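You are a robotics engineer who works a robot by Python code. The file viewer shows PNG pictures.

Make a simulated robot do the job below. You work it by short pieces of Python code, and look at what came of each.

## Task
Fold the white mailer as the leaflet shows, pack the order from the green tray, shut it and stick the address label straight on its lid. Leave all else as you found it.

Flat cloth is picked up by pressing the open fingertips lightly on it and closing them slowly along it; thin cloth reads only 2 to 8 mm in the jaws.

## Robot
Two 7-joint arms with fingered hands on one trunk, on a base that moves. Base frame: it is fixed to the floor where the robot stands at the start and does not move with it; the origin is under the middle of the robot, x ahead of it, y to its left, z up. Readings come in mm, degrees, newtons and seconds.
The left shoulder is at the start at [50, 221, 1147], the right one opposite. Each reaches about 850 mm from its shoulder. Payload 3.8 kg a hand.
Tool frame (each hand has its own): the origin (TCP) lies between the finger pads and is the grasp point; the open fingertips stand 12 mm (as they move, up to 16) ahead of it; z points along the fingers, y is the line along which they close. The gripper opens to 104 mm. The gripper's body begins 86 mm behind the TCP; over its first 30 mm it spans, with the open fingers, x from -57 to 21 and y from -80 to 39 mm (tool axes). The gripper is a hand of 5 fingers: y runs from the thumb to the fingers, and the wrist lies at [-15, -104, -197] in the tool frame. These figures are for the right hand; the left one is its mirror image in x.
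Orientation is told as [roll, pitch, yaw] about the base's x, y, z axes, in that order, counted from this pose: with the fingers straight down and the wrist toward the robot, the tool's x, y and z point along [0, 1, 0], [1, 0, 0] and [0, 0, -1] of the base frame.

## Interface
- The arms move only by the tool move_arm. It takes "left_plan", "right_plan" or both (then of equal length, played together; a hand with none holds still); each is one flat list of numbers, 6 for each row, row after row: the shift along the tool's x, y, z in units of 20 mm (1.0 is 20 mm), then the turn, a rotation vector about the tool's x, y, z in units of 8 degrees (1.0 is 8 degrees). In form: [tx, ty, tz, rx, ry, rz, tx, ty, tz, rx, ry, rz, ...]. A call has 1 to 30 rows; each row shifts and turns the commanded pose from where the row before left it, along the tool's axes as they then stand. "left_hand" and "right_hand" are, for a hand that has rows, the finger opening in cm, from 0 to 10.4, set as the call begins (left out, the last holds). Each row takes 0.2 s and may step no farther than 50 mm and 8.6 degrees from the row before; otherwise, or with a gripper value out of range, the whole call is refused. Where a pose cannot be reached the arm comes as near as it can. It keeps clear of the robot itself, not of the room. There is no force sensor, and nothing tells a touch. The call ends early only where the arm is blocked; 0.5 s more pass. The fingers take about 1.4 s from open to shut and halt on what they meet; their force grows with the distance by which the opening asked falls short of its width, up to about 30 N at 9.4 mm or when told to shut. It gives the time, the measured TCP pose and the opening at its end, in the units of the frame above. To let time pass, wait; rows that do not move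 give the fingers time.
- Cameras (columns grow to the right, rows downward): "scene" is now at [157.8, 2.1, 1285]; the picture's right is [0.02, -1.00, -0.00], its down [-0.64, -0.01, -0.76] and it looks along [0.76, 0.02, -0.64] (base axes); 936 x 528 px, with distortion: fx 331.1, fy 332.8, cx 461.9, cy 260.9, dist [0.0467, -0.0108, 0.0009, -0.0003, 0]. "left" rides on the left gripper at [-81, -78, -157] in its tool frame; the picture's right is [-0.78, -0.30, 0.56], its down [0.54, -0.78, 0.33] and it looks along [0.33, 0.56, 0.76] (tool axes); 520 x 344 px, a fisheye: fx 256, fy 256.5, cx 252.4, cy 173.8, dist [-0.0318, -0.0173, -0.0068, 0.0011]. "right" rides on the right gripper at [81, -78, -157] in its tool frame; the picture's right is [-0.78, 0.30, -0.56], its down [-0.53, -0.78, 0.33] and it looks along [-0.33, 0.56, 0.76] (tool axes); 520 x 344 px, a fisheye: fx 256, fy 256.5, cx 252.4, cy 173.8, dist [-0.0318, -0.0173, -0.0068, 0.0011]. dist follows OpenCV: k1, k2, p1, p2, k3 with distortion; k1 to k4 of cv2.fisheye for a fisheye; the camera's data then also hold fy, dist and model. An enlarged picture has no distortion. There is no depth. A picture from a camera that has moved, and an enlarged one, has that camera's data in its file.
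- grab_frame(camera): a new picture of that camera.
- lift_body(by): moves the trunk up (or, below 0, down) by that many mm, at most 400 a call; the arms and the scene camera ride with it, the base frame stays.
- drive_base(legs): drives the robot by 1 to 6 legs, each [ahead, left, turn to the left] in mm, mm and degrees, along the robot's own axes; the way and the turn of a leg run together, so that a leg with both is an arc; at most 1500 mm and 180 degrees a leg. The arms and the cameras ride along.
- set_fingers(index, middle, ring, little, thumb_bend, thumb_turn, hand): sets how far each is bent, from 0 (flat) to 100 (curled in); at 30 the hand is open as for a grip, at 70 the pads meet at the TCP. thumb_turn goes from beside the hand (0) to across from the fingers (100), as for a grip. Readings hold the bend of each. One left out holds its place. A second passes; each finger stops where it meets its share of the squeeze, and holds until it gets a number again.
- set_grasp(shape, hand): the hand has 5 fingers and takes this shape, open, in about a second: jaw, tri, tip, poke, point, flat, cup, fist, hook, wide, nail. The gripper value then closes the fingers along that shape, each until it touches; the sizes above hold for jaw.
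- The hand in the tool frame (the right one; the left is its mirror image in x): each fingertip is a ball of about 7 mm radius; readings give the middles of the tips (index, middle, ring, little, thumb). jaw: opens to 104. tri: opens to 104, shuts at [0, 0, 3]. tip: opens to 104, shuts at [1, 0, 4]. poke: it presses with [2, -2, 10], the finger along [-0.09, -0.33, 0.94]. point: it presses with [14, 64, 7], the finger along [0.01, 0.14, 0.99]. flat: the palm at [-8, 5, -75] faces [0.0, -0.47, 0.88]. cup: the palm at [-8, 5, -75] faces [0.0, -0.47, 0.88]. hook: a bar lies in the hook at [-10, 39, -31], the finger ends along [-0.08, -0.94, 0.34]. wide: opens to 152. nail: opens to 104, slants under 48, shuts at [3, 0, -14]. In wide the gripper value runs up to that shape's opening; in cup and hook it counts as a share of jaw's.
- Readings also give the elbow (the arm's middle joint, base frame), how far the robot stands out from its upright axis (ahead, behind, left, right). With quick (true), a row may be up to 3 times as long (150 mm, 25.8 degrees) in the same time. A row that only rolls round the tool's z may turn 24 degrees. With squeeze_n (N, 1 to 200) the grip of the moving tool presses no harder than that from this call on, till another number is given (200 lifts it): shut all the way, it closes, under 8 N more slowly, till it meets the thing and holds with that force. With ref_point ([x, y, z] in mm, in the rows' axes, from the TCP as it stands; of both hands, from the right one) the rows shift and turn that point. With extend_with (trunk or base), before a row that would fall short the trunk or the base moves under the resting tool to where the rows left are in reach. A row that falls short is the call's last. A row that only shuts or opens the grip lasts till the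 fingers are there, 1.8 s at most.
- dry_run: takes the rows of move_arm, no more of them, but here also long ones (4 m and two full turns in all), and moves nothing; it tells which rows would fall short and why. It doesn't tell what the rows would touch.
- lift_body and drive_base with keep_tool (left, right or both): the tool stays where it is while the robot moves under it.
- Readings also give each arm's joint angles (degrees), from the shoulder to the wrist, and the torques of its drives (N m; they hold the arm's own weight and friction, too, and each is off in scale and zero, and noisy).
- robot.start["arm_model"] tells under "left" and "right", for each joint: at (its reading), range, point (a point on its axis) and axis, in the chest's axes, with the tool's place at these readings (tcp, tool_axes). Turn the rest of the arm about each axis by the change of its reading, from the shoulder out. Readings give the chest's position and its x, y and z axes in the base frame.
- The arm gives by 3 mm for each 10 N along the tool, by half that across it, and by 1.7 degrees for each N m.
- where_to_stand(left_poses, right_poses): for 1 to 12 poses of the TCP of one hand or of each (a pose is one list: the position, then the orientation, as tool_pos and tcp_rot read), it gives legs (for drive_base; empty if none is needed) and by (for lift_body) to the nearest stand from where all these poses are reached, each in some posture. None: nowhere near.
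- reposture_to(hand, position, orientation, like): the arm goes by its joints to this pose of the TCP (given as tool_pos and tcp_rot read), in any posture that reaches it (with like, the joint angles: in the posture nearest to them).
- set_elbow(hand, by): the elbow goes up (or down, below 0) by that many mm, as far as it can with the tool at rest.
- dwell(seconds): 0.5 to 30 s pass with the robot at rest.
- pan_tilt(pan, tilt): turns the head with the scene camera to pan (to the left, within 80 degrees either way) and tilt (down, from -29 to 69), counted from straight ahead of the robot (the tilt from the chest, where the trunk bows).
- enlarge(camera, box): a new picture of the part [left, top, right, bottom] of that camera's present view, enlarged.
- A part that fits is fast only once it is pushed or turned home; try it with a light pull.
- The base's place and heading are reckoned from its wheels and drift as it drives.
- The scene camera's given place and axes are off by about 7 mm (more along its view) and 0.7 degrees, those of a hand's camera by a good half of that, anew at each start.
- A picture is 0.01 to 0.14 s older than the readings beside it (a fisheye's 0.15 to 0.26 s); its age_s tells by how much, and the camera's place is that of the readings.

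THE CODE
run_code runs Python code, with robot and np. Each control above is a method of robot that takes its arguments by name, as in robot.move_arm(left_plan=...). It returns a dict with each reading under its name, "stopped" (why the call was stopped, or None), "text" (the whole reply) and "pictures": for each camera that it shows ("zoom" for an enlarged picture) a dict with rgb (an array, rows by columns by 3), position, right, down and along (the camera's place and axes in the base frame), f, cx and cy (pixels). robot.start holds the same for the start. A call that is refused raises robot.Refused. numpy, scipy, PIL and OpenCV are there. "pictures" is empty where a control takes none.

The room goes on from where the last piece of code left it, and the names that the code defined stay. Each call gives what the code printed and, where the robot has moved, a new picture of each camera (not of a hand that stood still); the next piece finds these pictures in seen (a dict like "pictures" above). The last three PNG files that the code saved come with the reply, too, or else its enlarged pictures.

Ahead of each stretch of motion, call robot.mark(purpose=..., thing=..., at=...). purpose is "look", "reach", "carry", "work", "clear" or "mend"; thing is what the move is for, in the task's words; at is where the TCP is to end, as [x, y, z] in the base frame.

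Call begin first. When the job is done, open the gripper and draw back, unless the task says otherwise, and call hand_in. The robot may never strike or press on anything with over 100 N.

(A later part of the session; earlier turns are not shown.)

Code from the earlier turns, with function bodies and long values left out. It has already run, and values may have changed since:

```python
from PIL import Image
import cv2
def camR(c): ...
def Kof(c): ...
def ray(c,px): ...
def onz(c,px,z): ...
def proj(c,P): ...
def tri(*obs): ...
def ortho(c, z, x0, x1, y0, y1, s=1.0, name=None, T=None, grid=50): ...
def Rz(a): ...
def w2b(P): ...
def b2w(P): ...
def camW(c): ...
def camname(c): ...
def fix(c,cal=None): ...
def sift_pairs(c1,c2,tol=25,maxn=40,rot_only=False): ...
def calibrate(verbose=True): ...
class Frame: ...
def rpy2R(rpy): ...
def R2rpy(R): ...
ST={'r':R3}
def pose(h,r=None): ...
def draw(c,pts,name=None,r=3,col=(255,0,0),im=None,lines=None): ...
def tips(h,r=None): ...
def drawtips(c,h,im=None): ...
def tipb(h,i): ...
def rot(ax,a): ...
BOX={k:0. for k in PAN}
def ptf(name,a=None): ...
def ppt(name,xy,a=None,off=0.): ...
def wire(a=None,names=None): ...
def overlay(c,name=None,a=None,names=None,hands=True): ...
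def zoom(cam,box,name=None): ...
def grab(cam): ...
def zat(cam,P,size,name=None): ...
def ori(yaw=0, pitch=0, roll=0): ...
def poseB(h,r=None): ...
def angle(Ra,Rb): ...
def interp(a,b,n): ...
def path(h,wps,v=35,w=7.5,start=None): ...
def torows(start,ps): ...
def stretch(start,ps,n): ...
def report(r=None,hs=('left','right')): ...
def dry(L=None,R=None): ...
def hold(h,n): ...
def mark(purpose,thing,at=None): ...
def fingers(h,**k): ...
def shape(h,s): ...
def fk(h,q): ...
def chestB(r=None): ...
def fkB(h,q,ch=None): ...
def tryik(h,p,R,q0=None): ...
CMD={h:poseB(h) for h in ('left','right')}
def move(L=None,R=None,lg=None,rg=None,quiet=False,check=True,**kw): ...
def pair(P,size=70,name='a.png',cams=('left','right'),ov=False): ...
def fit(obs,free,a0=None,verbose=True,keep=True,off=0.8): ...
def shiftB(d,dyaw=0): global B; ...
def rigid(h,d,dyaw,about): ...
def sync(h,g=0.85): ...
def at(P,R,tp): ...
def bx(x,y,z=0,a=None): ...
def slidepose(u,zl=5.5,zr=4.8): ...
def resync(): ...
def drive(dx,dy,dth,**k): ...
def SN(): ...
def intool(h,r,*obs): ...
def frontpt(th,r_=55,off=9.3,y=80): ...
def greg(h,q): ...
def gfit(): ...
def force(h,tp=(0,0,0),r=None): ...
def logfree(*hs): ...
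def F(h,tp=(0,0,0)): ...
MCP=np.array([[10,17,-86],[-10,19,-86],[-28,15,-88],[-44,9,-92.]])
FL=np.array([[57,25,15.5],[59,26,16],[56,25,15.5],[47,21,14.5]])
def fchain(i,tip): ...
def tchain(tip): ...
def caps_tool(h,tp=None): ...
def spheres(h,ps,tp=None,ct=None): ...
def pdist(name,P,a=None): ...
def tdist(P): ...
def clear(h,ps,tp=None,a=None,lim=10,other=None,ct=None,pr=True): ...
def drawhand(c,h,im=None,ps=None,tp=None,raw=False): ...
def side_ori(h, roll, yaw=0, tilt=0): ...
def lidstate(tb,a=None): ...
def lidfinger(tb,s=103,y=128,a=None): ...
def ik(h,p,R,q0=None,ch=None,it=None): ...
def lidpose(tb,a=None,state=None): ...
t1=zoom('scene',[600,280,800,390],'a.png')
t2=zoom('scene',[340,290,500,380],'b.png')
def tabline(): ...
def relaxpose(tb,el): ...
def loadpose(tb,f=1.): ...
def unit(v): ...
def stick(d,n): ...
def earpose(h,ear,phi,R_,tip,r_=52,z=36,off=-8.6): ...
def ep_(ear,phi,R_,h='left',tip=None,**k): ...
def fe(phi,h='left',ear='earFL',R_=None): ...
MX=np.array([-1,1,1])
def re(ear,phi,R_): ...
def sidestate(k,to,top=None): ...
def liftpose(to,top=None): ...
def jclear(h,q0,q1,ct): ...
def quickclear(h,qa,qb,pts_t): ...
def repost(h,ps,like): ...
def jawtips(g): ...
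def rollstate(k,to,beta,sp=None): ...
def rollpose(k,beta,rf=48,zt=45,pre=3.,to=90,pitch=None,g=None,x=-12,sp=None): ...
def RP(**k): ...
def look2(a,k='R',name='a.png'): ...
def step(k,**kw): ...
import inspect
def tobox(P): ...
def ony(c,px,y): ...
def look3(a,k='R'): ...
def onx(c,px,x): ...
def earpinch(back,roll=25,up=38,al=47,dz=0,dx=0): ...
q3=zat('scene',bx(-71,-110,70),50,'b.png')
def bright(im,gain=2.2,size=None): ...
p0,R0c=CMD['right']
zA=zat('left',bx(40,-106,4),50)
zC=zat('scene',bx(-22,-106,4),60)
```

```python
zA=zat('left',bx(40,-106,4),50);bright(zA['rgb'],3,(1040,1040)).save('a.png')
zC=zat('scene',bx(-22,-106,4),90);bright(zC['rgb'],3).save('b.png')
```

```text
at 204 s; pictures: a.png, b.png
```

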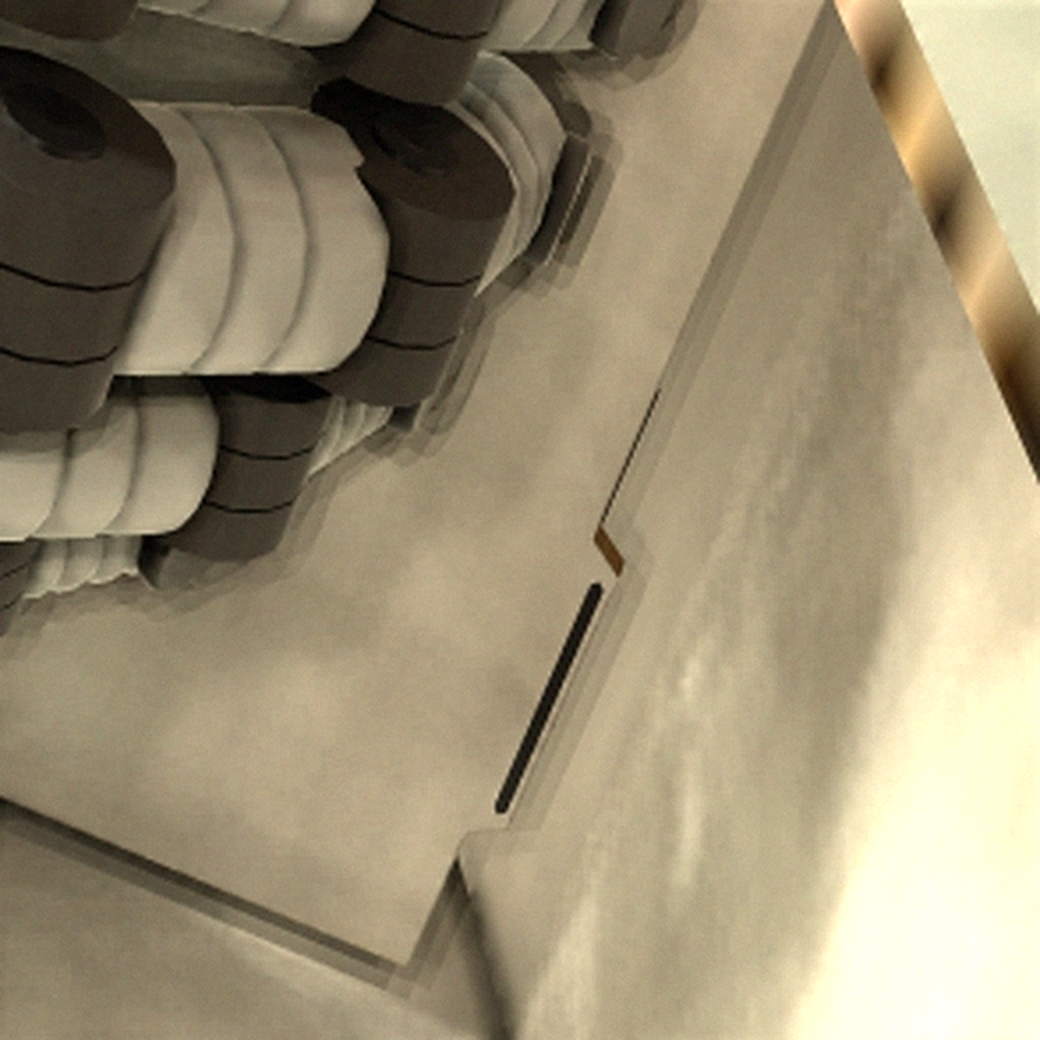

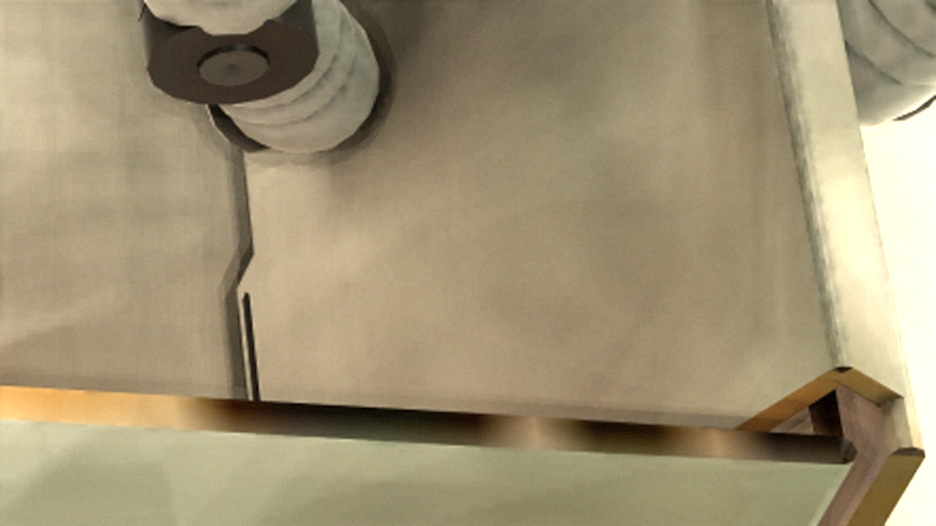

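```python
A=[onx(zC,p,-72.5) for p in [(897,398),(850,367),(836,370)]]+[onx(zC,(738,430),-72)]
print(np.array(A));d=A[1]-A[0];print('spine',np.degrees(np.arctan2(d[1],d[2])),np.linalg.norm(d));d=A[3]-A[2];print('panel',np.degrees(np.arctan2(d[1],d[2])))
z=zoom('scene',[685,62,815,130],'a.png');z=zoom('scene',[690,0,936,130],'b.png')
for nm in ('zl','zlab','zr','zm'):
    v=globals()[nm];print(nm,type(v),v['rgb'].shape if isinstance(v,dict) else '')
```

```text
[[ -72.5 -116.9   68.1]
 [ -72.5 -112.4   72.1]
 [ -72.5 -111.5   71.6]
 [ -72.  -106.9   61.4]]
spine 48.82597829010443 6.068038556670406
panel 155.97758514843318
zl <class 'dict'> (520, 520, 3)
zlab <class 'dict'> (526, 936, 3)
zr <class 'dict'> (520, 520, 3)
zm <class 'dict'> (526, 936, 3)
at 204 s; pictures: a.png, b.png
```

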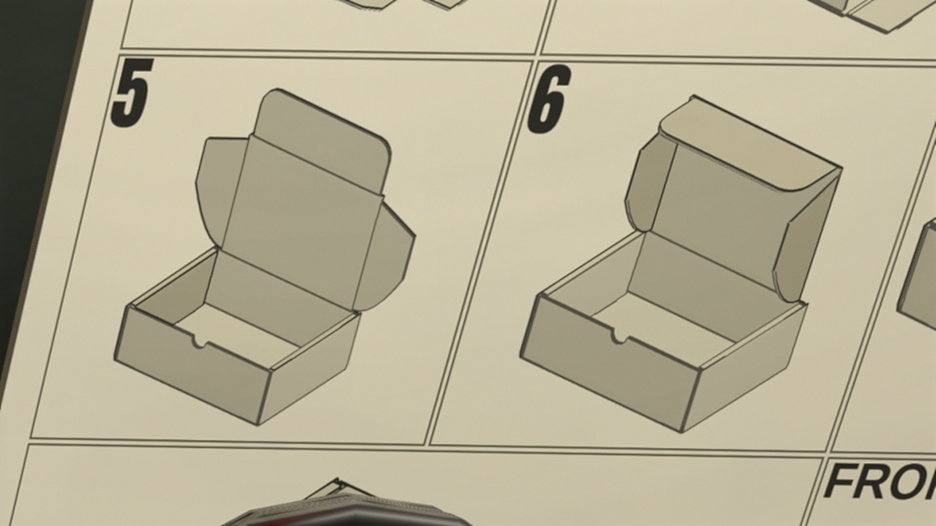

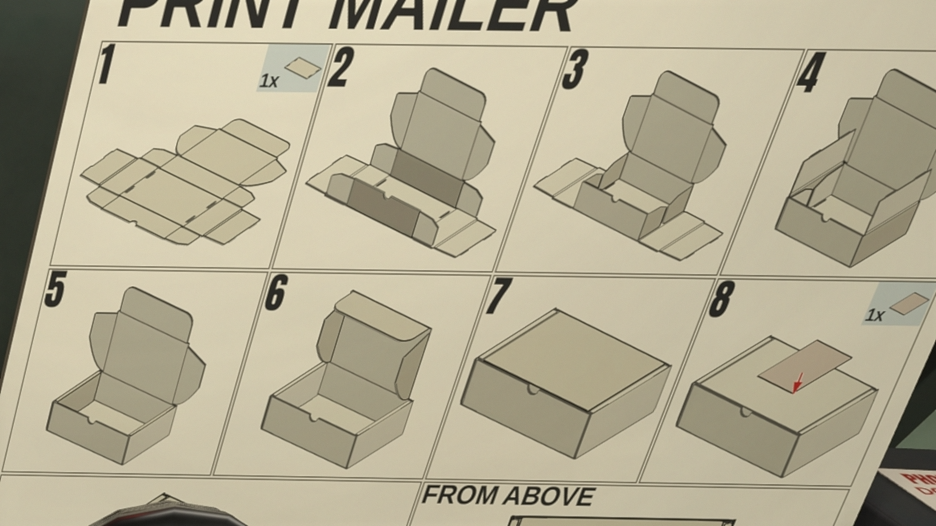

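```python
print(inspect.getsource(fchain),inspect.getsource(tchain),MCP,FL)
def section(h,ps,tp,a,k,sc=3,title=''):
    s=1 if k=='L' else -1;im=np.full((620,620,3),255,np.uint8)
    def px(P): P=tobox(P);return (int(310+sc*(s*P[1]-135)),int(600-sc*P[2]))
    cv2.line(im,(0,600),(620,600),(0,0,0),1)
    for n_,A,B_,r_ in caps_tool(h,tp):
        if n_[:3] in ('rin','lit','cam','sta'): continue
        col=(255,170,120) if 'index' in n_ else (120,200,120) if 'middle' in n_ else (150,150,255) if 'thumb' in n_ else (200,200,200)
        ov=im.copy();cv2.line(ov,px(ps[0]+ps[1]@A),px(ps[0]+ps[1]@B_),col,int(2*r_*sc));im=cv2.addWeighted(ov,.5,im,.5,0)
    pts=[ppt('base',(0,s*40),a),ppt('out'+k,(0,s*114.5),a),ppt('out'+k,(0,s*183),a),ppt('in'+k,(0,s*189),a),ppt('in'+k,(0,s*258.5),a)]
    for p,q in zip(pts[:-1],pts[1:]): cv2.line(im,px(p),px(q),(200,0,0),2*sc)
    cv2.putText(im,title,(10,25),0,.7,(0,0,0),2);return im
ims=[]
for pitch,rf,g in [(0,39,6),(30,38,10),(45,38,16),(55,36,16),(45,14,16),(65,30,20)]:
    ps,g_,a,pt=rollpose('R',beta=179,sp=65,rf=rf,pitch=pitch,g=g);ims.append(section('right',ps,jawtips(g),a,'R',title='p%d rf%d g%d'%(pitch,rf,g)))
Image.fromarray(np.vstack([np.hstack(ims[:3]),np.hstack(ims[3:])])).save('a.png')
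```

```text
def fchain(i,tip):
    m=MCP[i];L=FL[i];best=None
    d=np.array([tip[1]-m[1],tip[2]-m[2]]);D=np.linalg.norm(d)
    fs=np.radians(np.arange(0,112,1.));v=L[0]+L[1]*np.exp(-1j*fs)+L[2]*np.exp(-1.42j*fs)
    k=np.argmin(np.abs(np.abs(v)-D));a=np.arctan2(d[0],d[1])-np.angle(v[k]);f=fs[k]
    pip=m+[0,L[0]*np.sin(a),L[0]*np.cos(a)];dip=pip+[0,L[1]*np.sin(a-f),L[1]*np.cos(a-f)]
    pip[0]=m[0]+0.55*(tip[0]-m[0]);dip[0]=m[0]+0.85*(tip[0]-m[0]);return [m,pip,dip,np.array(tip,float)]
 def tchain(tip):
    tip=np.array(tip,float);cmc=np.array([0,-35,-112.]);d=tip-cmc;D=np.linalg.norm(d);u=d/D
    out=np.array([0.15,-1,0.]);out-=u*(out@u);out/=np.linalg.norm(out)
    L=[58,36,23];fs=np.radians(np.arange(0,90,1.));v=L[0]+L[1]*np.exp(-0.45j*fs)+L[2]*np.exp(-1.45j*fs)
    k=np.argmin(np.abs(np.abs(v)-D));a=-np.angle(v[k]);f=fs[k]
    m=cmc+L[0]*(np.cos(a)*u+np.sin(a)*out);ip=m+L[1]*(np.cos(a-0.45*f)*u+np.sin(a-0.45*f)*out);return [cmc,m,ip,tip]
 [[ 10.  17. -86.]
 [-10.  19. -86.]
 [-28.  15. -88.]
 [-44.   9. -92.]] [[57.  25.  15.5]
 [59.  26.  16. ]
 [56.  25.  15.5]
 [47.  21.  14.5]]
at 204 s; pictures: a.png
```

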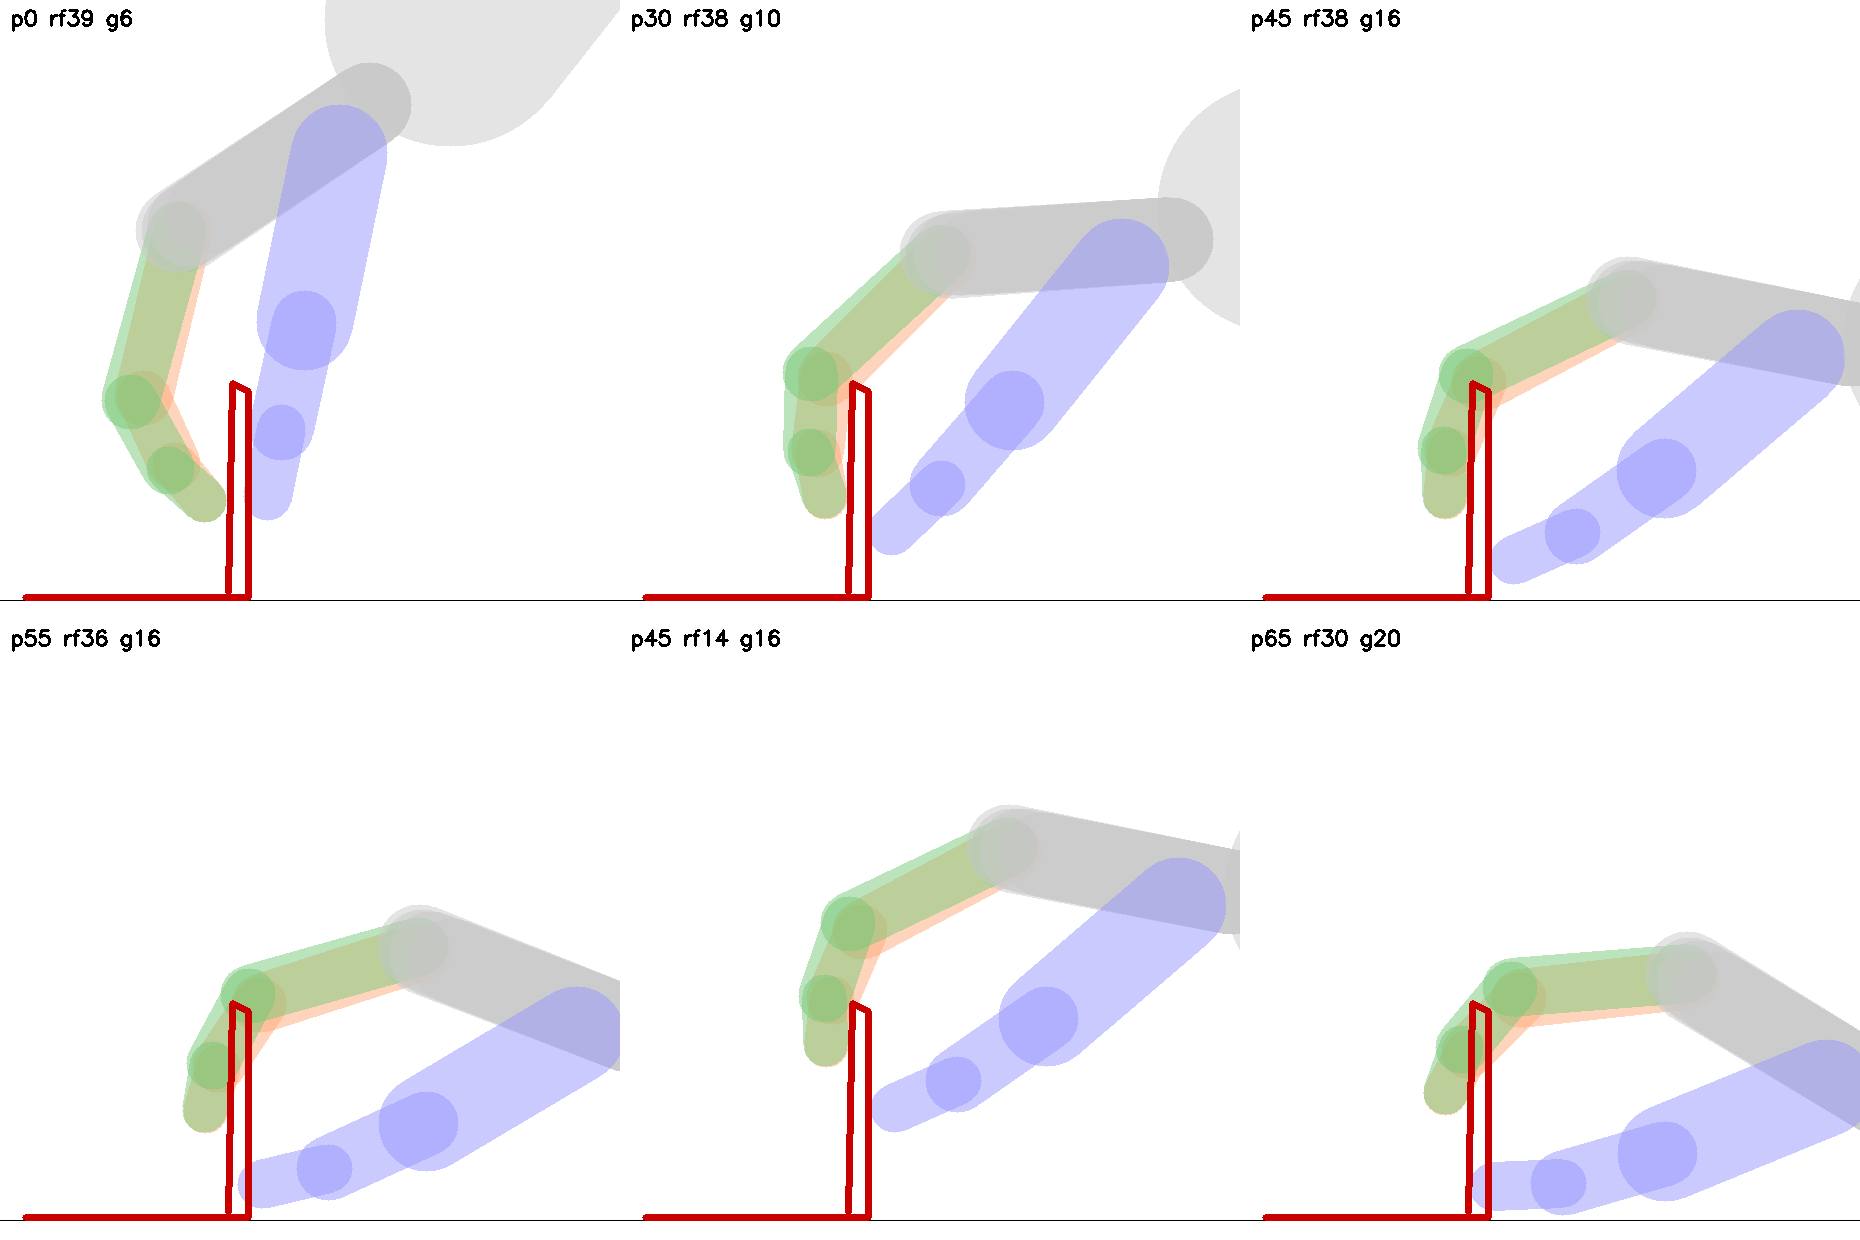

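```python
q5=zat('scene',bx(-72,-111,70),50);q6=zat('right',bx(-72,-111,70),30)
def crop(im,box,k,gain=2.5): return np.array(bright(im,gain).crop(box).resize(((box[2]-box[0])*k,(box[3]-box[1])*k),Image.BICUBIC))
Image.fromarray(np.hstack([crop(q3['rgb'],(410,240,570,380),5),crop(q5['rgb'],(410,200,570,340),5)])).save('a.png');bright(q6['rgb'],2,(1040,1040)).save('b.png')
```

```text
at 204 s; pictures: a.png, b.png
```

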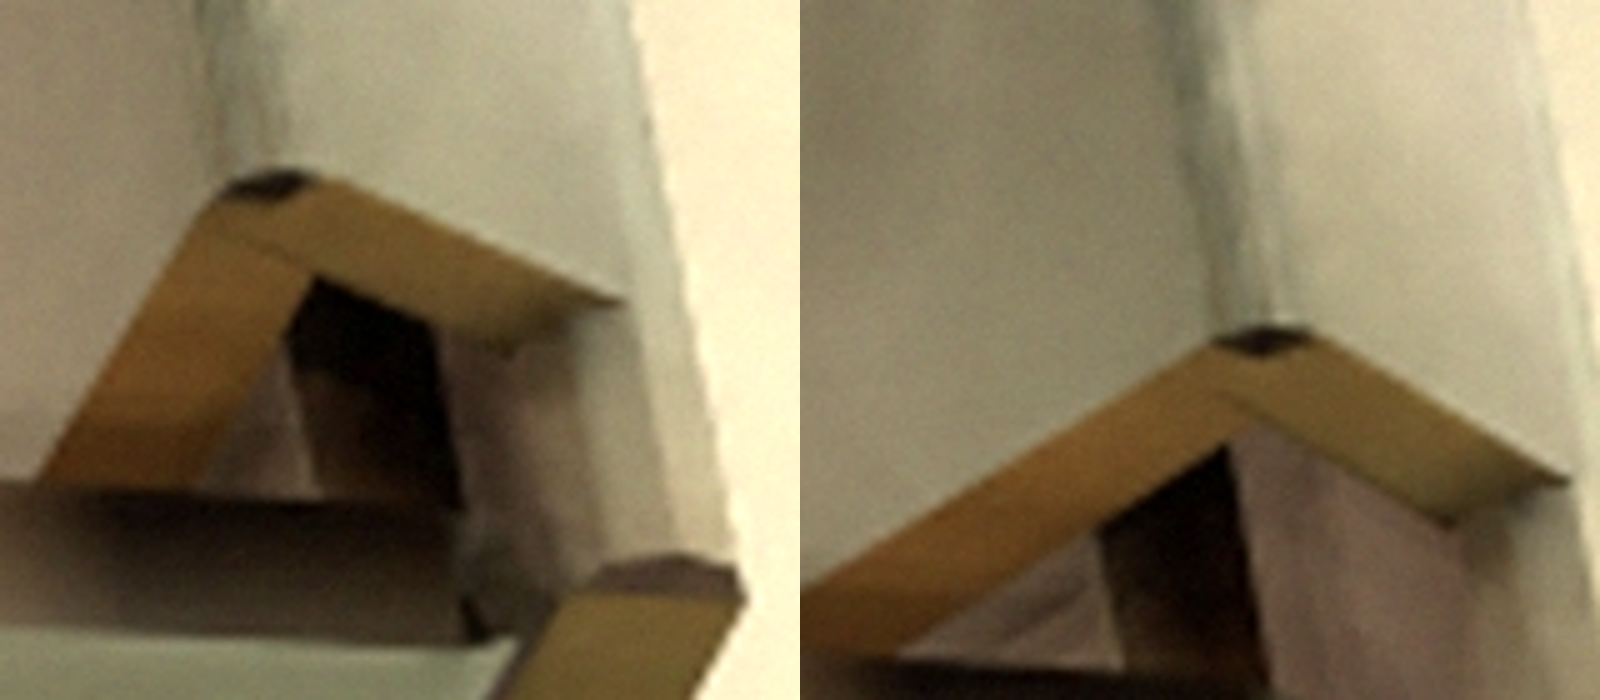

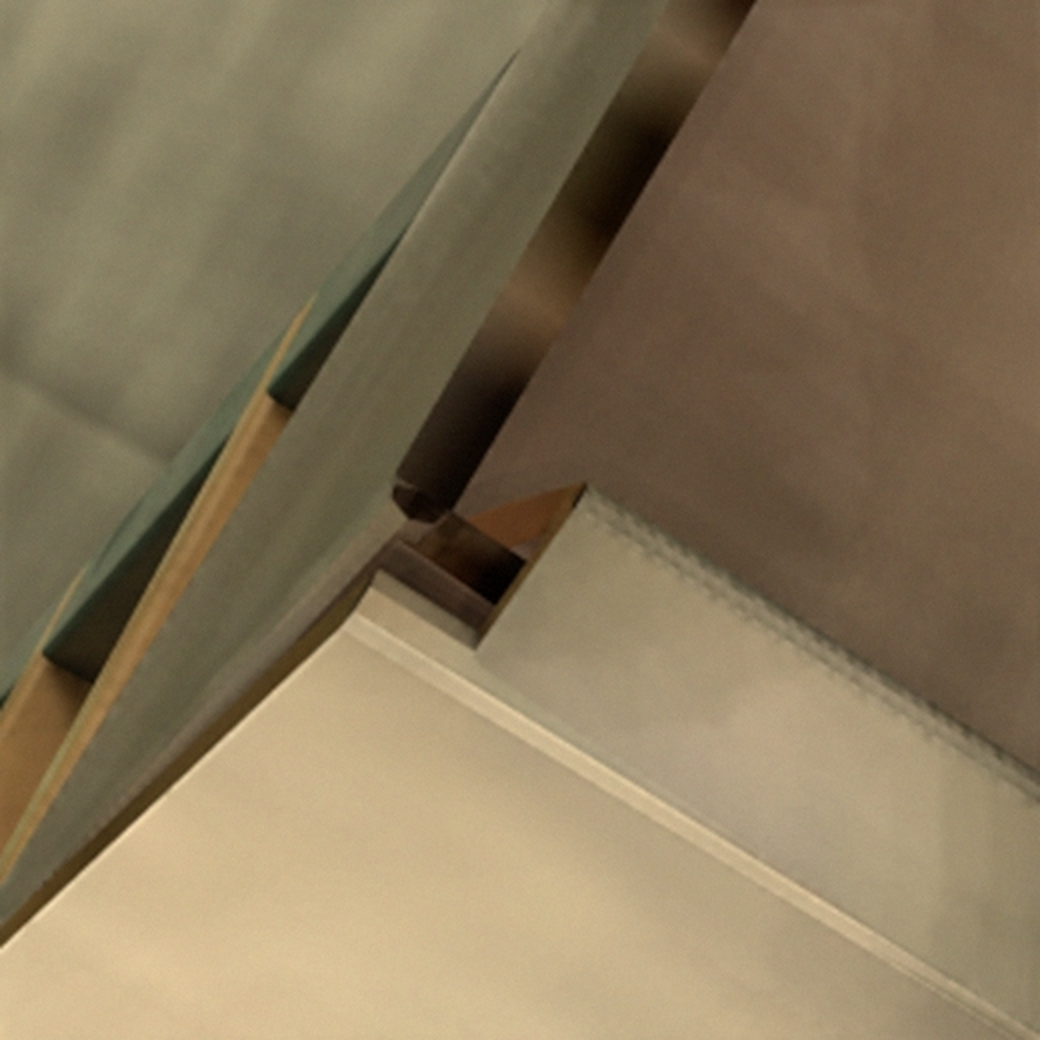

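```python
for q,o,pts in [(q3,(410,240),[(622,302),(325,178),(205,215),(38,478)]),(q5,(410,200),[(766,481),(512,333),(410,343),(0,588)])]:
    A=[onx(q,np.array(p)/5+o,x) for p,x in zip(pts,(-72.5,-72.5,-72.5,-71.9))]
    d=A[1]-A[0];e=A[3]-A[2];print(np.array(A),'spine %.1f len %.1f panel %.1f'%(np.degrees(np.arctan2(d[1],d[2])),np.linalg.norm(d),np.degrees(np.arctan2(e[1],e[2]))))
A=[onx(q6,np.array(p)/2,-72.5) for p in [(478,650),(585,487)]];d=A[1]-A[0];print(A,np.degrees(np.arctan2(d[1],d[2])),np.linalg.norm(d))
```

```text
[[ -72.5 -114.5   68.5]
 [ -72.5 -109.3   71.5]
 [ -72.5 -107.9   70.3]
 [ -71.9 -107.8   61.6]] spine 59.9 len 6.0 panel 179.3
[[ -72.5 -117.2   68.3]
 [ -72.5 -112.5   72. ]
 [ -72.5 -111.1   71.6]
 [ -71.9 -107.4   63. ]] spine 51.8 len 6.0 panel 156.6
[array([ -72.5, -118.1,   73.4]), array([ -72.5, -112.1,   76.2])] 64.85432917181633 6.593524271523459
at 204 s; pictures: none, as the robot has not moved
```

```python
t1=zat('left',bx(-38.8,256,1),45);t2=zat('left',bx(38.8,108.5,1),45);t3=zat('left',bx(-38.8,108.5,1),45);t4=zat('left',bx(-60,186,1),45)
Image.fromarray(np.vstack([np.hstack([np.array(bright(t['rgb'],2,(700,700))) for t in p]) for p in ((t1,t2),(t3,t4))])).save('a.png')
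zA=zat('left',bx(38,-82,8),28);bright(zA['rgb'],3,(1040,1040)).save('b.png')
```

```text
Traceback (most recent call last):
  File "code141", line 1, in <module>
    t1=zat('left',bx(-38.8,256,1),45);t2=zat('left',bx(38.8,108.5,1),45);t3=zat('left',bx(-38.8,108.5,1),45);t4=zat('left',bx(-60,186,1),45)
  File "code19", line 53, in zat
    return zoom(cam,[max(0,u[0]-sx),max(0,u[1]-sy),min(W,u[0]+sx),min(H,u[1]+sy)],name)
  File "code19", line 45, in zoom
    z=robot.enlarge(camera=cam,box=[int(b) for b in box])['pictures']['zoom']; z['name']=cam
      ~~~~~~~~~~~~~^^^^^^^^^^^^^^^^^^^^^^^^^^^^^^^^^^^^^^
Refused: 346 is not a number from 0 to 344
at 204 s; pictures: none, as the robot has not moved
```

```python
t1=zat('scene',bx(-38.8,254,1),60);t2=zat('left',bx(38.8,108.5,1),45);t3=zat('left',bx(-38.8,108.5,1),45)
bright(t1['rgb'],1.6).save('c.png')
Image.fromarray(np.hstack([np.array(bright(t['rgb'],2,(700,700))) for t in (t2,t3)])).save('a.png')
zA=zat('left',bx(38,-82,8),28);bright(zA['rgb'],3,(1040,1040)).save('b.png')
```

```text
at 204 s; pictures: c.png, a.png, b.png
```

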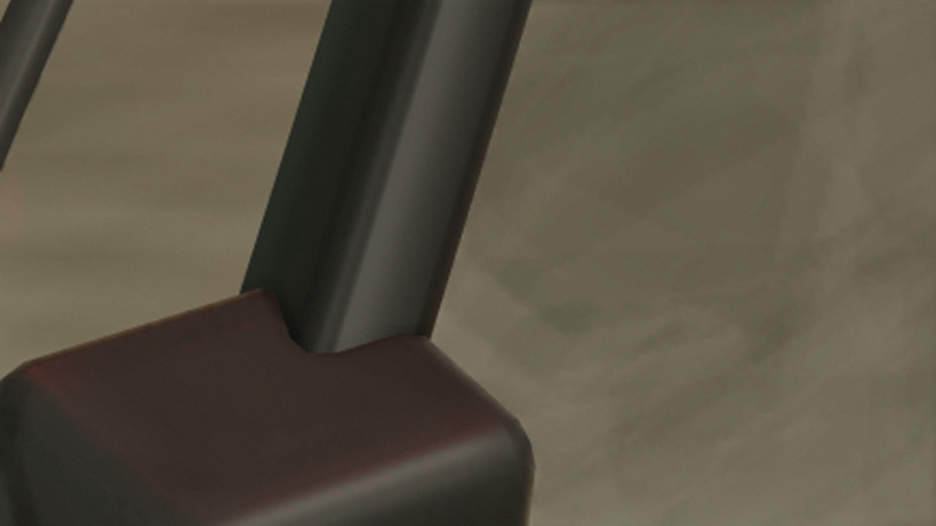

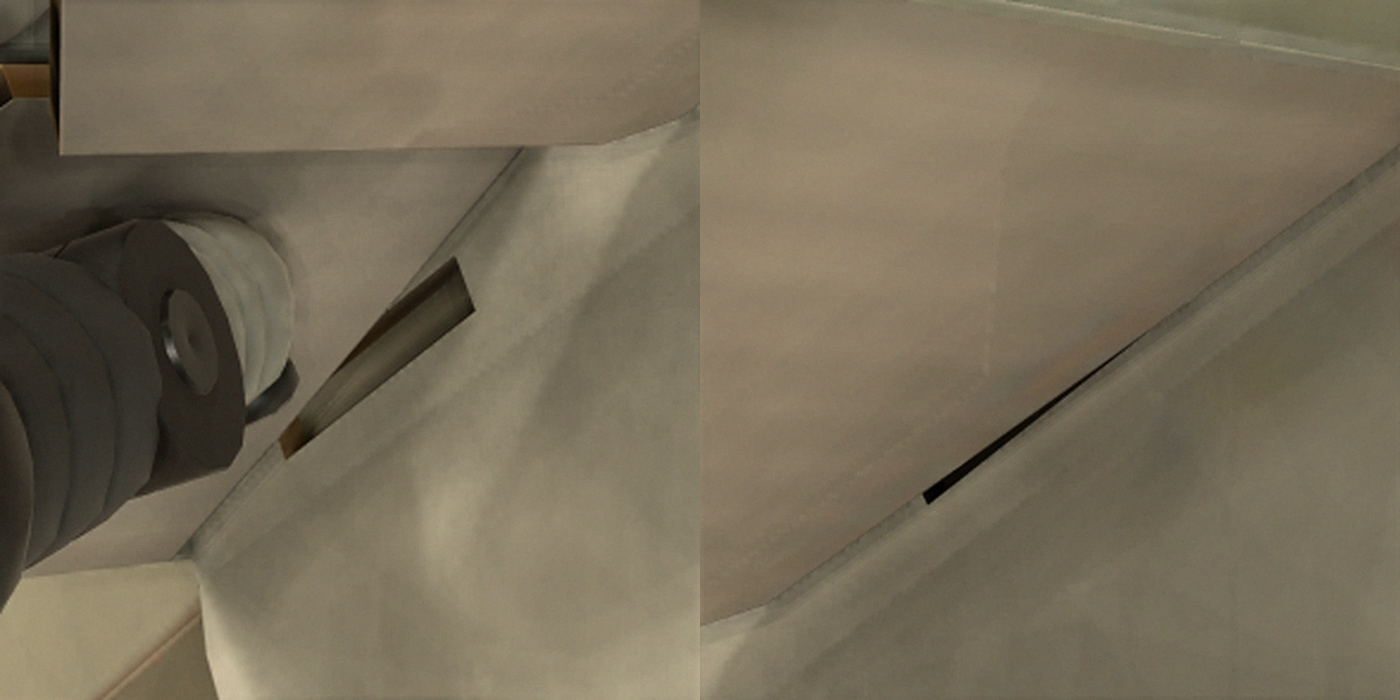

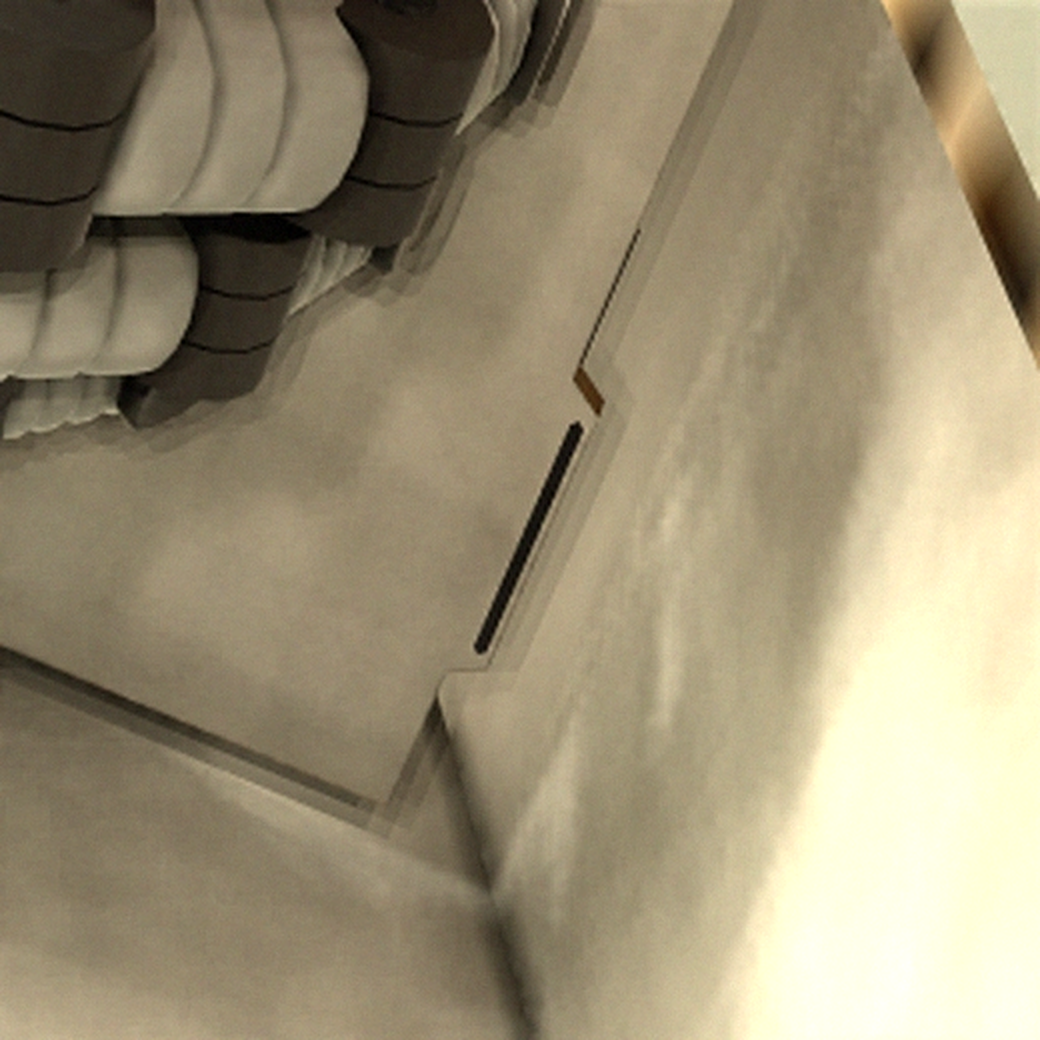

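```python
aP=rollstate('R',90,179,sp=60)
psR=(np.array([-8.3,-118.6,34.5]),R0c)
tpR=np.array([[7,6,3.0],[-10.6,7.7,2.7],[-27.1,8.8,-2.2],[-41.9,6.1,-11.2],[1.4,-10,2.0]])
oth=spheres('right',psR,tpR)
tpL=jawtips(0)*MX
def mind(h,ps,tp,oth):
    P,Rr,N=spheres(h,ps,tp);d=np.linalg.norm(P[:,None]-oth[0],axis=2)-Rr[:,None]-oth[1];i,j=np.unravel_index(d.argmin(),d.shape);return d[i,j],N[i],oth[2][j]
for xp in (-45,-55):
  for yaw in (0,-20,-40,-60):
    for pitch in (0,15,30):
        R_=ori(yaw,pitch);C=ppt('spR',(xp,-188),aP)+np.array([0,0,8.5])
        ps=at(C,R_,tpL[4]);q,ep,er,pts=ik('left',ps[0],R_,ST['r']['left_joint angles'])
        o=clear('left',ps,tpL,aP,lim=5,pr=False)
        print(xp,yaw,pitch,'%.0f %s %s'%mind('left',ps,tpL,oth),np.round(q).astype(int),'%.0f'%ep,{k[0]+'/'+k[1]:round(v) for k,v in o.items()})
```

```text
-45 0 0 -19 index1 palm [  75    1  -78  109   32 -111   88] 0 {'outR/index3': 2, 'outR/thumb3': 3, 'spR/index3': 1, 'spR/thumb3': -1, 'spR/middle3': 4, 'inR/index3': 1, 'inR/thumb3': -1, 'inR/middle3': 4}
-45 0 15 -19 middle1 palm [  31  -12  -64  115  -32 -107   49] 0 {'outR/thumb3': 3, 'spR/index3': 4, 'spR/thumb3': -1, 'inR/index3': 4, 'inR/thumb3': -1}
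-45 0 30 -19 middle1 palm [ 26  -7 -71 117 -47 -97  53] 0 {'outR/thumb3': 3, 'spR/thumb3': -1, 'inR/thumb3': -1}
-45 -20 0 -21 ring1 palm [  60    3  -67  113   23 -105   59] 0 {'outR/index3': 3, 'outR/thumb3': 3, 'spR/index3': 3, 'spR/thumb3': -1, 'spR/middle3': 0, 'inR/index3': 5, 'inR/thumb3': -1, 'inR/middle3': 0}
-45 -20 15 -21 middle1 palm [ 36  -1 -62 122 -11 -98  41] 0 {'outR/thumb3': 3, 'spR/thumb3': -1, 'spR/middle3': 4, 'inR/thumb3': -1, 'inR/middle3': 4}
-45 -20 30 -20 ring2 palm [ 22   2 -65 127 -31 -81  40] 0 {'outR/thumb3': 3, 'spR/thumb3': -1, 'inR/thumb3': -1}
-45 -40 0 -21 ring1 palm [ 58   6 -63 115  31 -94  39] 0 {'outR/thumb3': 3, 'outR/middle3': 2, 'spR/thumb3': -1, 'spR/middle3': -1, 'inR/thumb3': -1, 'inR/middle3': -1}
-45 -40 15 -20 middle1 palm [ 48  12 -63 125  15 -84  38] 0 {'outR/thumb3': 3, 'spR/thumb3': -1, 'spR/middle3': 3, 'inR/thumb3': -1, 'inR/middle3': 3}
-45 -40 30 -17 ring2 palm [ 19   8 -53 131  -5 -67  19] 0 {'outR/thumb3': 3, 'spR/thumb3': -1, 'inR/thumb3': -1}
-45 -60 0 -24 middle1 thumb1 [ 60  10 -61 113  45 -85  20] 0 {'outR/thumb3': 3, 'outR/middle3': 2, 'spR/ring3': 2, 'spR/thumb3': -1, 'spR/middle3': 2, 'inR/ring3': 2, 'inR/thumb3': -1, 'inR/middle3': 2}
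-45 -60 15 -20 little2 palm [ 50  18 -59 122  37 -71  19] 0 {'outR/thumb3': 3, 'spR/thumb3': -1, 'spR/middle3': 5, 'inR/thumb3': -1, 'inR/middle3': 5}
-45 -60 30 -19 little2 palm [ 29  17 -49 128  28 -58   4] 0 {'outR/thumb3': 3, 'spR/thumb3': -1, 'inR/thumb3': -1}
-55 0 0 -19 middle1 palm [  77    1  -80  110   34 -111   91] 0 {'outR/index3': 2, 'outR/thumb3': 3, 'spR/index3': 1, 'spR/thumb3': -1, 'spR/middle3': 4, 'inR/index3': 1, 'inR/thumb3': -1, 'inR/middle3': 4}
-55 0 15 -19 middle1 palm [  29  -12  -65  116  -34 -108   48] 0 {'outR/thumb3': 3, 'spR/index3': 4, 'spR/thumb3': -1, 'inR/index3': 4, 'inR/thumb3': -1}
-55 0 30 -10 middle1 palm [ 25  -7 -72 118 -49 -98  52] 0 {'outR/thumb3': 3, 'spR/thumb3': -1, 'inR/thumb3': -1}
-55 -20 0 -21 middle1 palm [  61    3  -68  115   23 -105   60] 0 {'outR/index3': 3, 'outR/thumb3': 3, 'spR/index3': 3, 'spR/thumb3': -1, 'spR/middle3': 0, 'inR/index3': 5, 'inR/thumb3': -1, 'inR/middle3': 0}
-55 -20 15 -20 ring2 palm [ 34  -2 -63 124 -13 -99  40] 0 {'outR/thumb3': 3, 'spR/thumb3': -1, 'spR/middle3': 4, 'inR/thumb3': -1, 'inR/middle3': 4}
-55 -20 30 -14 ring2 palm [ 21   2 -66 128 -33 -81  40] 0 {'outR/thumb3': 3, 'spR/thumb3': -1, 'inR/thumb3': -1}
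-55 -40 0 -18 middle1 palm [ 58   7 -64 116  31 -95  41] 0 {'outR/thumb3': 3, 'outR/middle3': 2, 'spR/thumb3': -1, 'spR/middle3': -1, 'inR/thumb3': -1, 'inR/middle3': -1}
-55 -40 15 -21 ring1 palm [ 45  11 -63 127  13 -85  37] 0 {'outR/thumb3': 3, 'spR/thumb3': -1, 'spR/middle3': 3, 'inR/thumb3': -1, 'inR/middle3': 3}
-55 -40 30 -18 ring2 palm [ 21  10 -56 132  -6 -68  23] 0 {'outR/thumb3': 3, 'spR/thumb3': -1, 'inR/thumb3': -1}
-55 -60 0 -22 little1 palm [ 60  11 -62 114  45 -85  22] 0 {'outR/thumb3': 3, 'outR/middle3': 2, 'spR/ring3': 2, 'spR/thumb3': -1, 'spR/middle3': 2, 'inR/ring3': 2, 'inR/thumb3': -1, 'inR/middle3': 2}
-55 -60 15 -20 ring1 palm [ 49  18 -59 124  35 -72  19] 0 {'outR/thumb3': 3, 'spR/thumb3': -1, 'spR/middle3': 5, 'inR/thumb3': -1, 'inR/middle3': 5}
-55 -60 30 -19 ring1 palm [ 31  20 -52 130  27 -57   9] 0 {'outR/thumb3': 3, 'spR/thumb3': -1, 'inR/thumb3': -1}
at 204 s; pictures: none, as the robot has not moved
```

```python
for nm in ('tpR9','tp6','ctL','ctR'):
    v=globals()[nm]
    print(nm,np.array(v) if nm.startswith('tp') else [(n_,np.round(a_),np.round(b_)) for n_,a_,b_,r_ in v if 'ring' in n_])
print({k:v for k,v in ST['r'].items() if 'right' in k and k not in ('pictures','text')})
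```

```text
tpR9 [[  6.   52.    3.5]
 [-11.   52.    4. ]
 [-28.   53.    0. ]
 [-43.   51.  -16. ]
 [  0.  -52.    2.5]]
tp6 [[  6.   37.    4. ]
 [-11.   37.5   4. ]
 [-27.   38.    0.5]
 [-42.   39.  -12. ]
 [  0.  -37.    3. ]]
ctL [('ring1', array([ 28.,  15., -88.]), array([ 26.,  13., -32.])), ('ring2', array([ 26.,  13., -32.]), array([ 25., -10., -42.])), ('ring3', array([ 25., -10., -42.]), array([ 25., -11., -61.]))]
ctR [('ring1', array([-28.,  15., -88.]), array([-26.,  13., -32.])), ('ring2', array([-26.,  13., -32.]), array([-25., -10., -42.])), ('ring3', array([-25., -10., -42.]), array([-25., -11., -61.]))]
{'right_tool_pos': [546.2, 880.8, 887.6], 'right_tcp_rot': [0.3, 1.3, 65.4], 'right_finger_gap': 34.5, 'right_shape': 'jaw', 'right_bend': [57.0, 57.0, 59.0, 60.0, 57.0, 100.0], 'right_fingertips': [[5.9, 25.5, 2.7], [-11.3, 23.8, 3.0], [-28.0, 21.6, -0.2], [-43.3, 22.5, -12.4], [-0.2, -24.2, 2.2]], 'right_joint angles': [35.1, 45.5, -26.9, 117.7, 82.0, -87.0, -40.7], 'right_joint torques': [10.05, 3.74, 5.9, 4.29, 0.4, 0.68, -0.09], 'right_elbow': [219.1, 702.1, 971.5], "right joints allow a turn about the tool's z of": [110.0, -160.0]}
at 204 s; pictures: none, as the robot has not moved
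```

```python
BOX['x']-=1.5
def tritips(g):
    t=jawtips(g);t[2]=[-25,-11,-61];t[3]=[-40,-12,-66];return t
def thumbpose(k,to,zt,pitch,g,x=-12,pre=0):
    s=1 if k=='L' else -1;a=rollstate(k,to,114,38)
    Tp=ppt('out'+k,(x,s*(114.5+zt)),a,off=-9+pre);R_=ori(-s*90+BOX['yaw'],pitch);return at(Tp,R_,jawtips(g)[4]),a
ims=[]
for to,zt,pt,g in [(84,38,25,68),(82,42,50,104)]:
    ps,a=thumbpose('R',to,zt,pt,g);print(ps[0]);clear('right',ps,jawtips(g),a,lim=10);ims.append(section('right',ps,jawtips(g),a,'R'))
for beta,rf,zt in [(114,30,42),(140,28,41),(160,26,41),(179,24,41)]:
    ps,g,a,pt=rollpose('R',beta=beta,sp=beta/2.8,rf=rf,zt=zt,pre=2);print(beta,ps[0],'g %.0f p %.0f'%(g,pt));clear('right',ps,tritips(g),a,lim=10)
    tp=tritips(g);tp[1]=tp[2]+[14,0,0];ims.append(section('right',ps,tp,a,'R'))
Image.fromarray(np.vstack([np.hstack(ims[:3]),np.hstack(ims[3:])])).save('a.png')
```

```text
[  -7.2 -100.4   58. ]
   right outR/thumb3 0, earFR/thumb3 7
[  -7.3 -102.8   88.9]
   right outR/thumb3 0, outR/thumb2 9, earFR/thumb3 9
114 [  -7.6 -112.3   59.9] g 35 p 32
   right outR/thumb3 -1, inR/index3 0, inR/middle3 0, earFR/thumb3 2, inR/ring1 9, spR/ring1 9, inR/ring2 10, spR/ring2 10
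140 [  -7.7 -114.5   53.5] g 24 p 23
   right outR/thumb3 -1, inR/index3 0, inR/middle3 0, earFR/thumb3 2, spR/ring1 5, inR/ring1 5, spR/ring2 5, inR/ring2 5, outR/ring2 9
160 [  -7.8 -117.8   50.5] g 15 p 18
   right outR/thumb3 -2, inR/index3 0, inR/middle3 0, earFR/thumb3 2, inR/ring1 2, spR/ring1 2, inR/ring2 3, spR/ring2 3, outR/ring2 7
179 [  -8.  -121.5   49.1] g 7 p 17
   right outR/thumb3 -2, inR/index3 0, inR/middle3 0, inR/ring1 1, spR/ring1 1, earFR/thumb3 2, inR/ring2 2, spR/ring2 2, earBR/middle3 2
at 204 s; pictures: a.png
```

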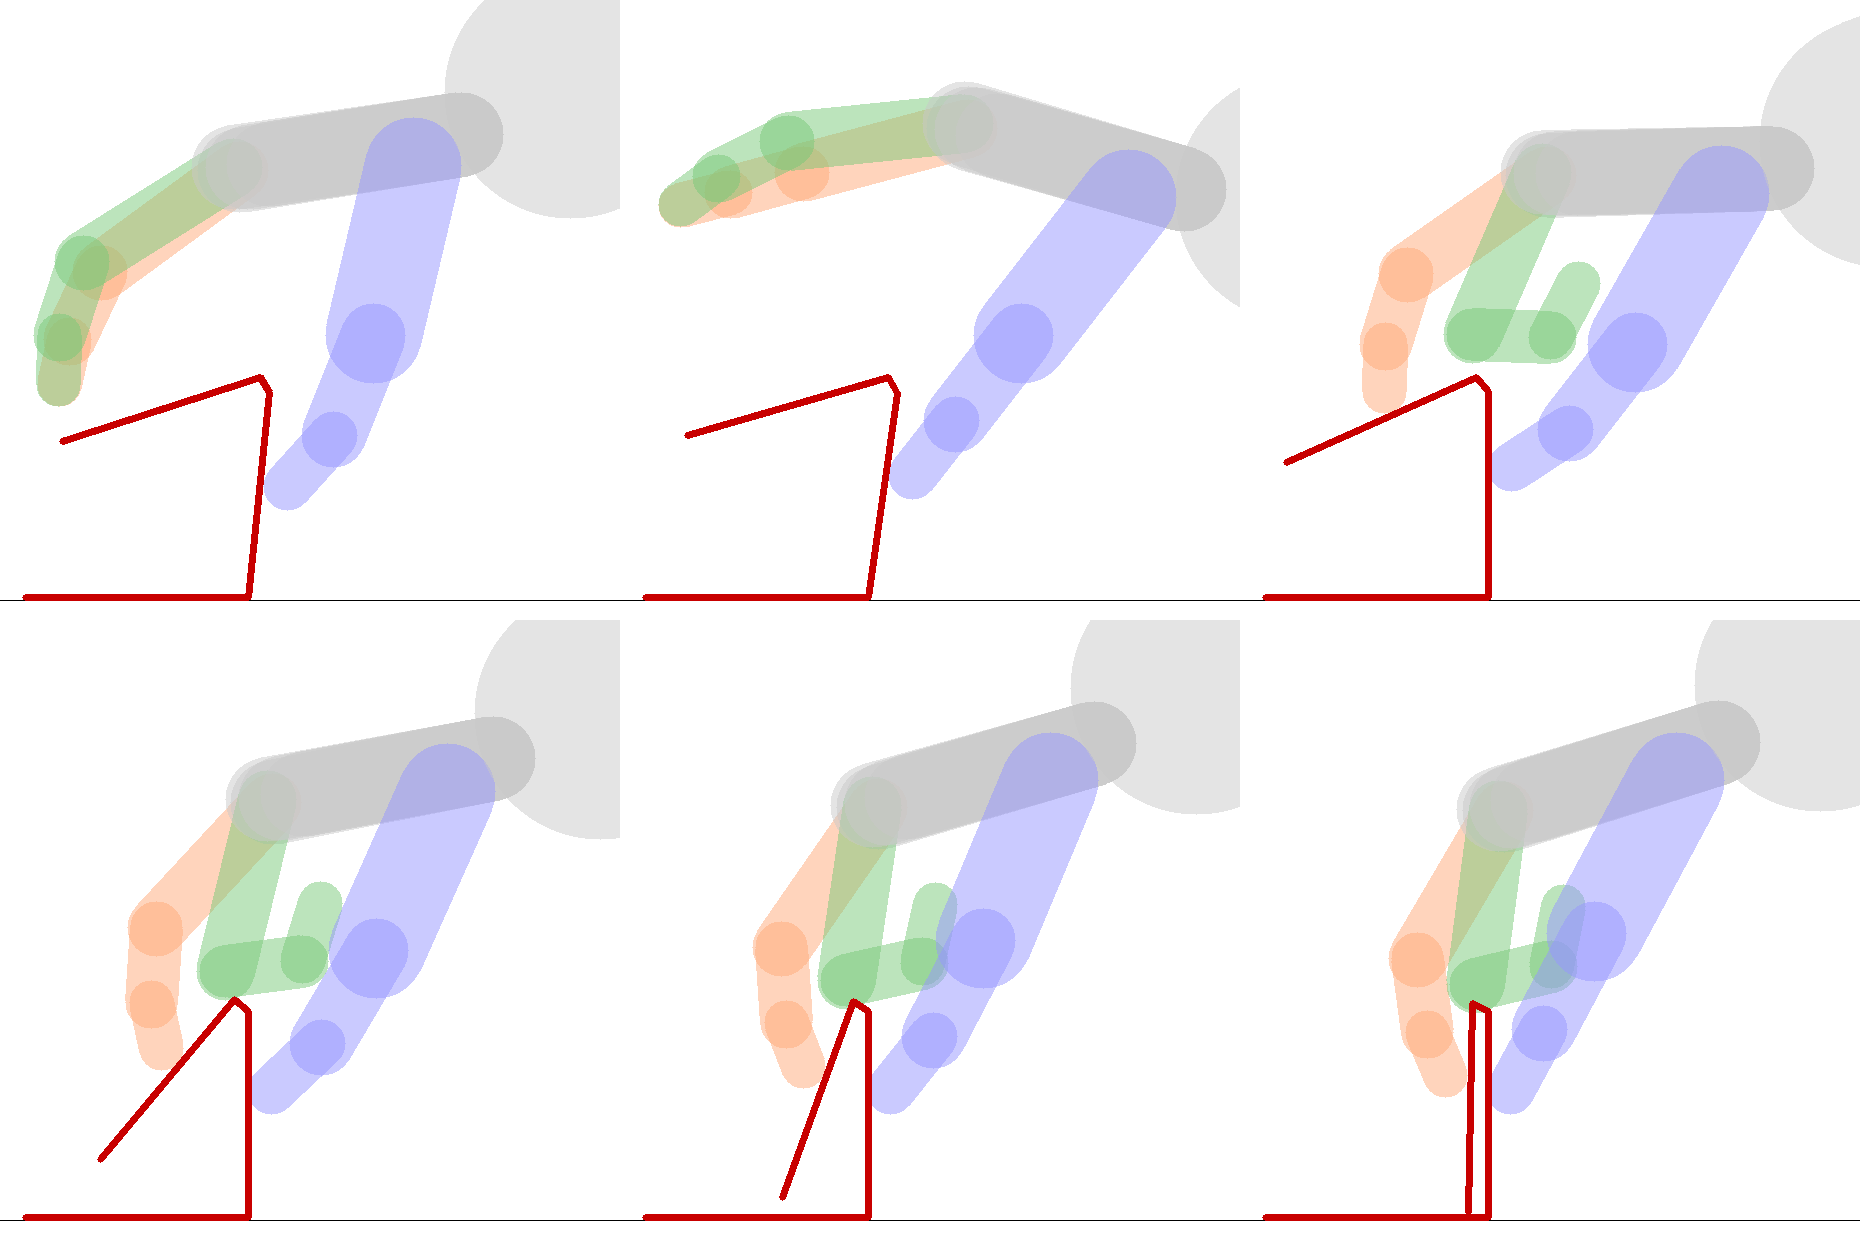

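```python
pA,_=thumbpose('R',82,38,25,68);pB,_=thumbpose('R',80,42,48,104)
mark('mend','mailer right side wall (new grip to press its tabs home)',pB[0])
pl=(CMD['left'][0]+[0,0,-3],CMD['left'][1])
move(L=[pl]*4,R=path('right',[pA],v=12,w=7),rg=6.8,quiet=True)
move(R=path('right',[pB],v=12,w=7),rg=10.4,quiet=True)
shape('right','tri');r=ST['r'];print(r['right_bend'],r['right_fingertips'],force('right'),force('left'))
```

```text
right tri 96.0 [31.0, 30.0, 92.0, 92.0, 34.0, 97.0] [[8.8, 58.0, 2.3], [-8.8, 59.0, 3.3], [-25.7, -7.2, -49.5], [-36.7, -9.0, -56.2], [0.0, -59.0, 1.5]] None
[31.0, 30.0, 92.0, 92.0, 34.0, 97.0] [[8.8, 58.0, 2.3], [-8.8, 59.0, 3.3], [-25.7, -7.2, -49.5], [-36.7, -9.0, -56.2], [0.0, -59.0, 1.5]] [ 0.1 -0.1  0. ] [ 0.8  0.6 -8. ]
at 208 s; pictures: scene, right
```

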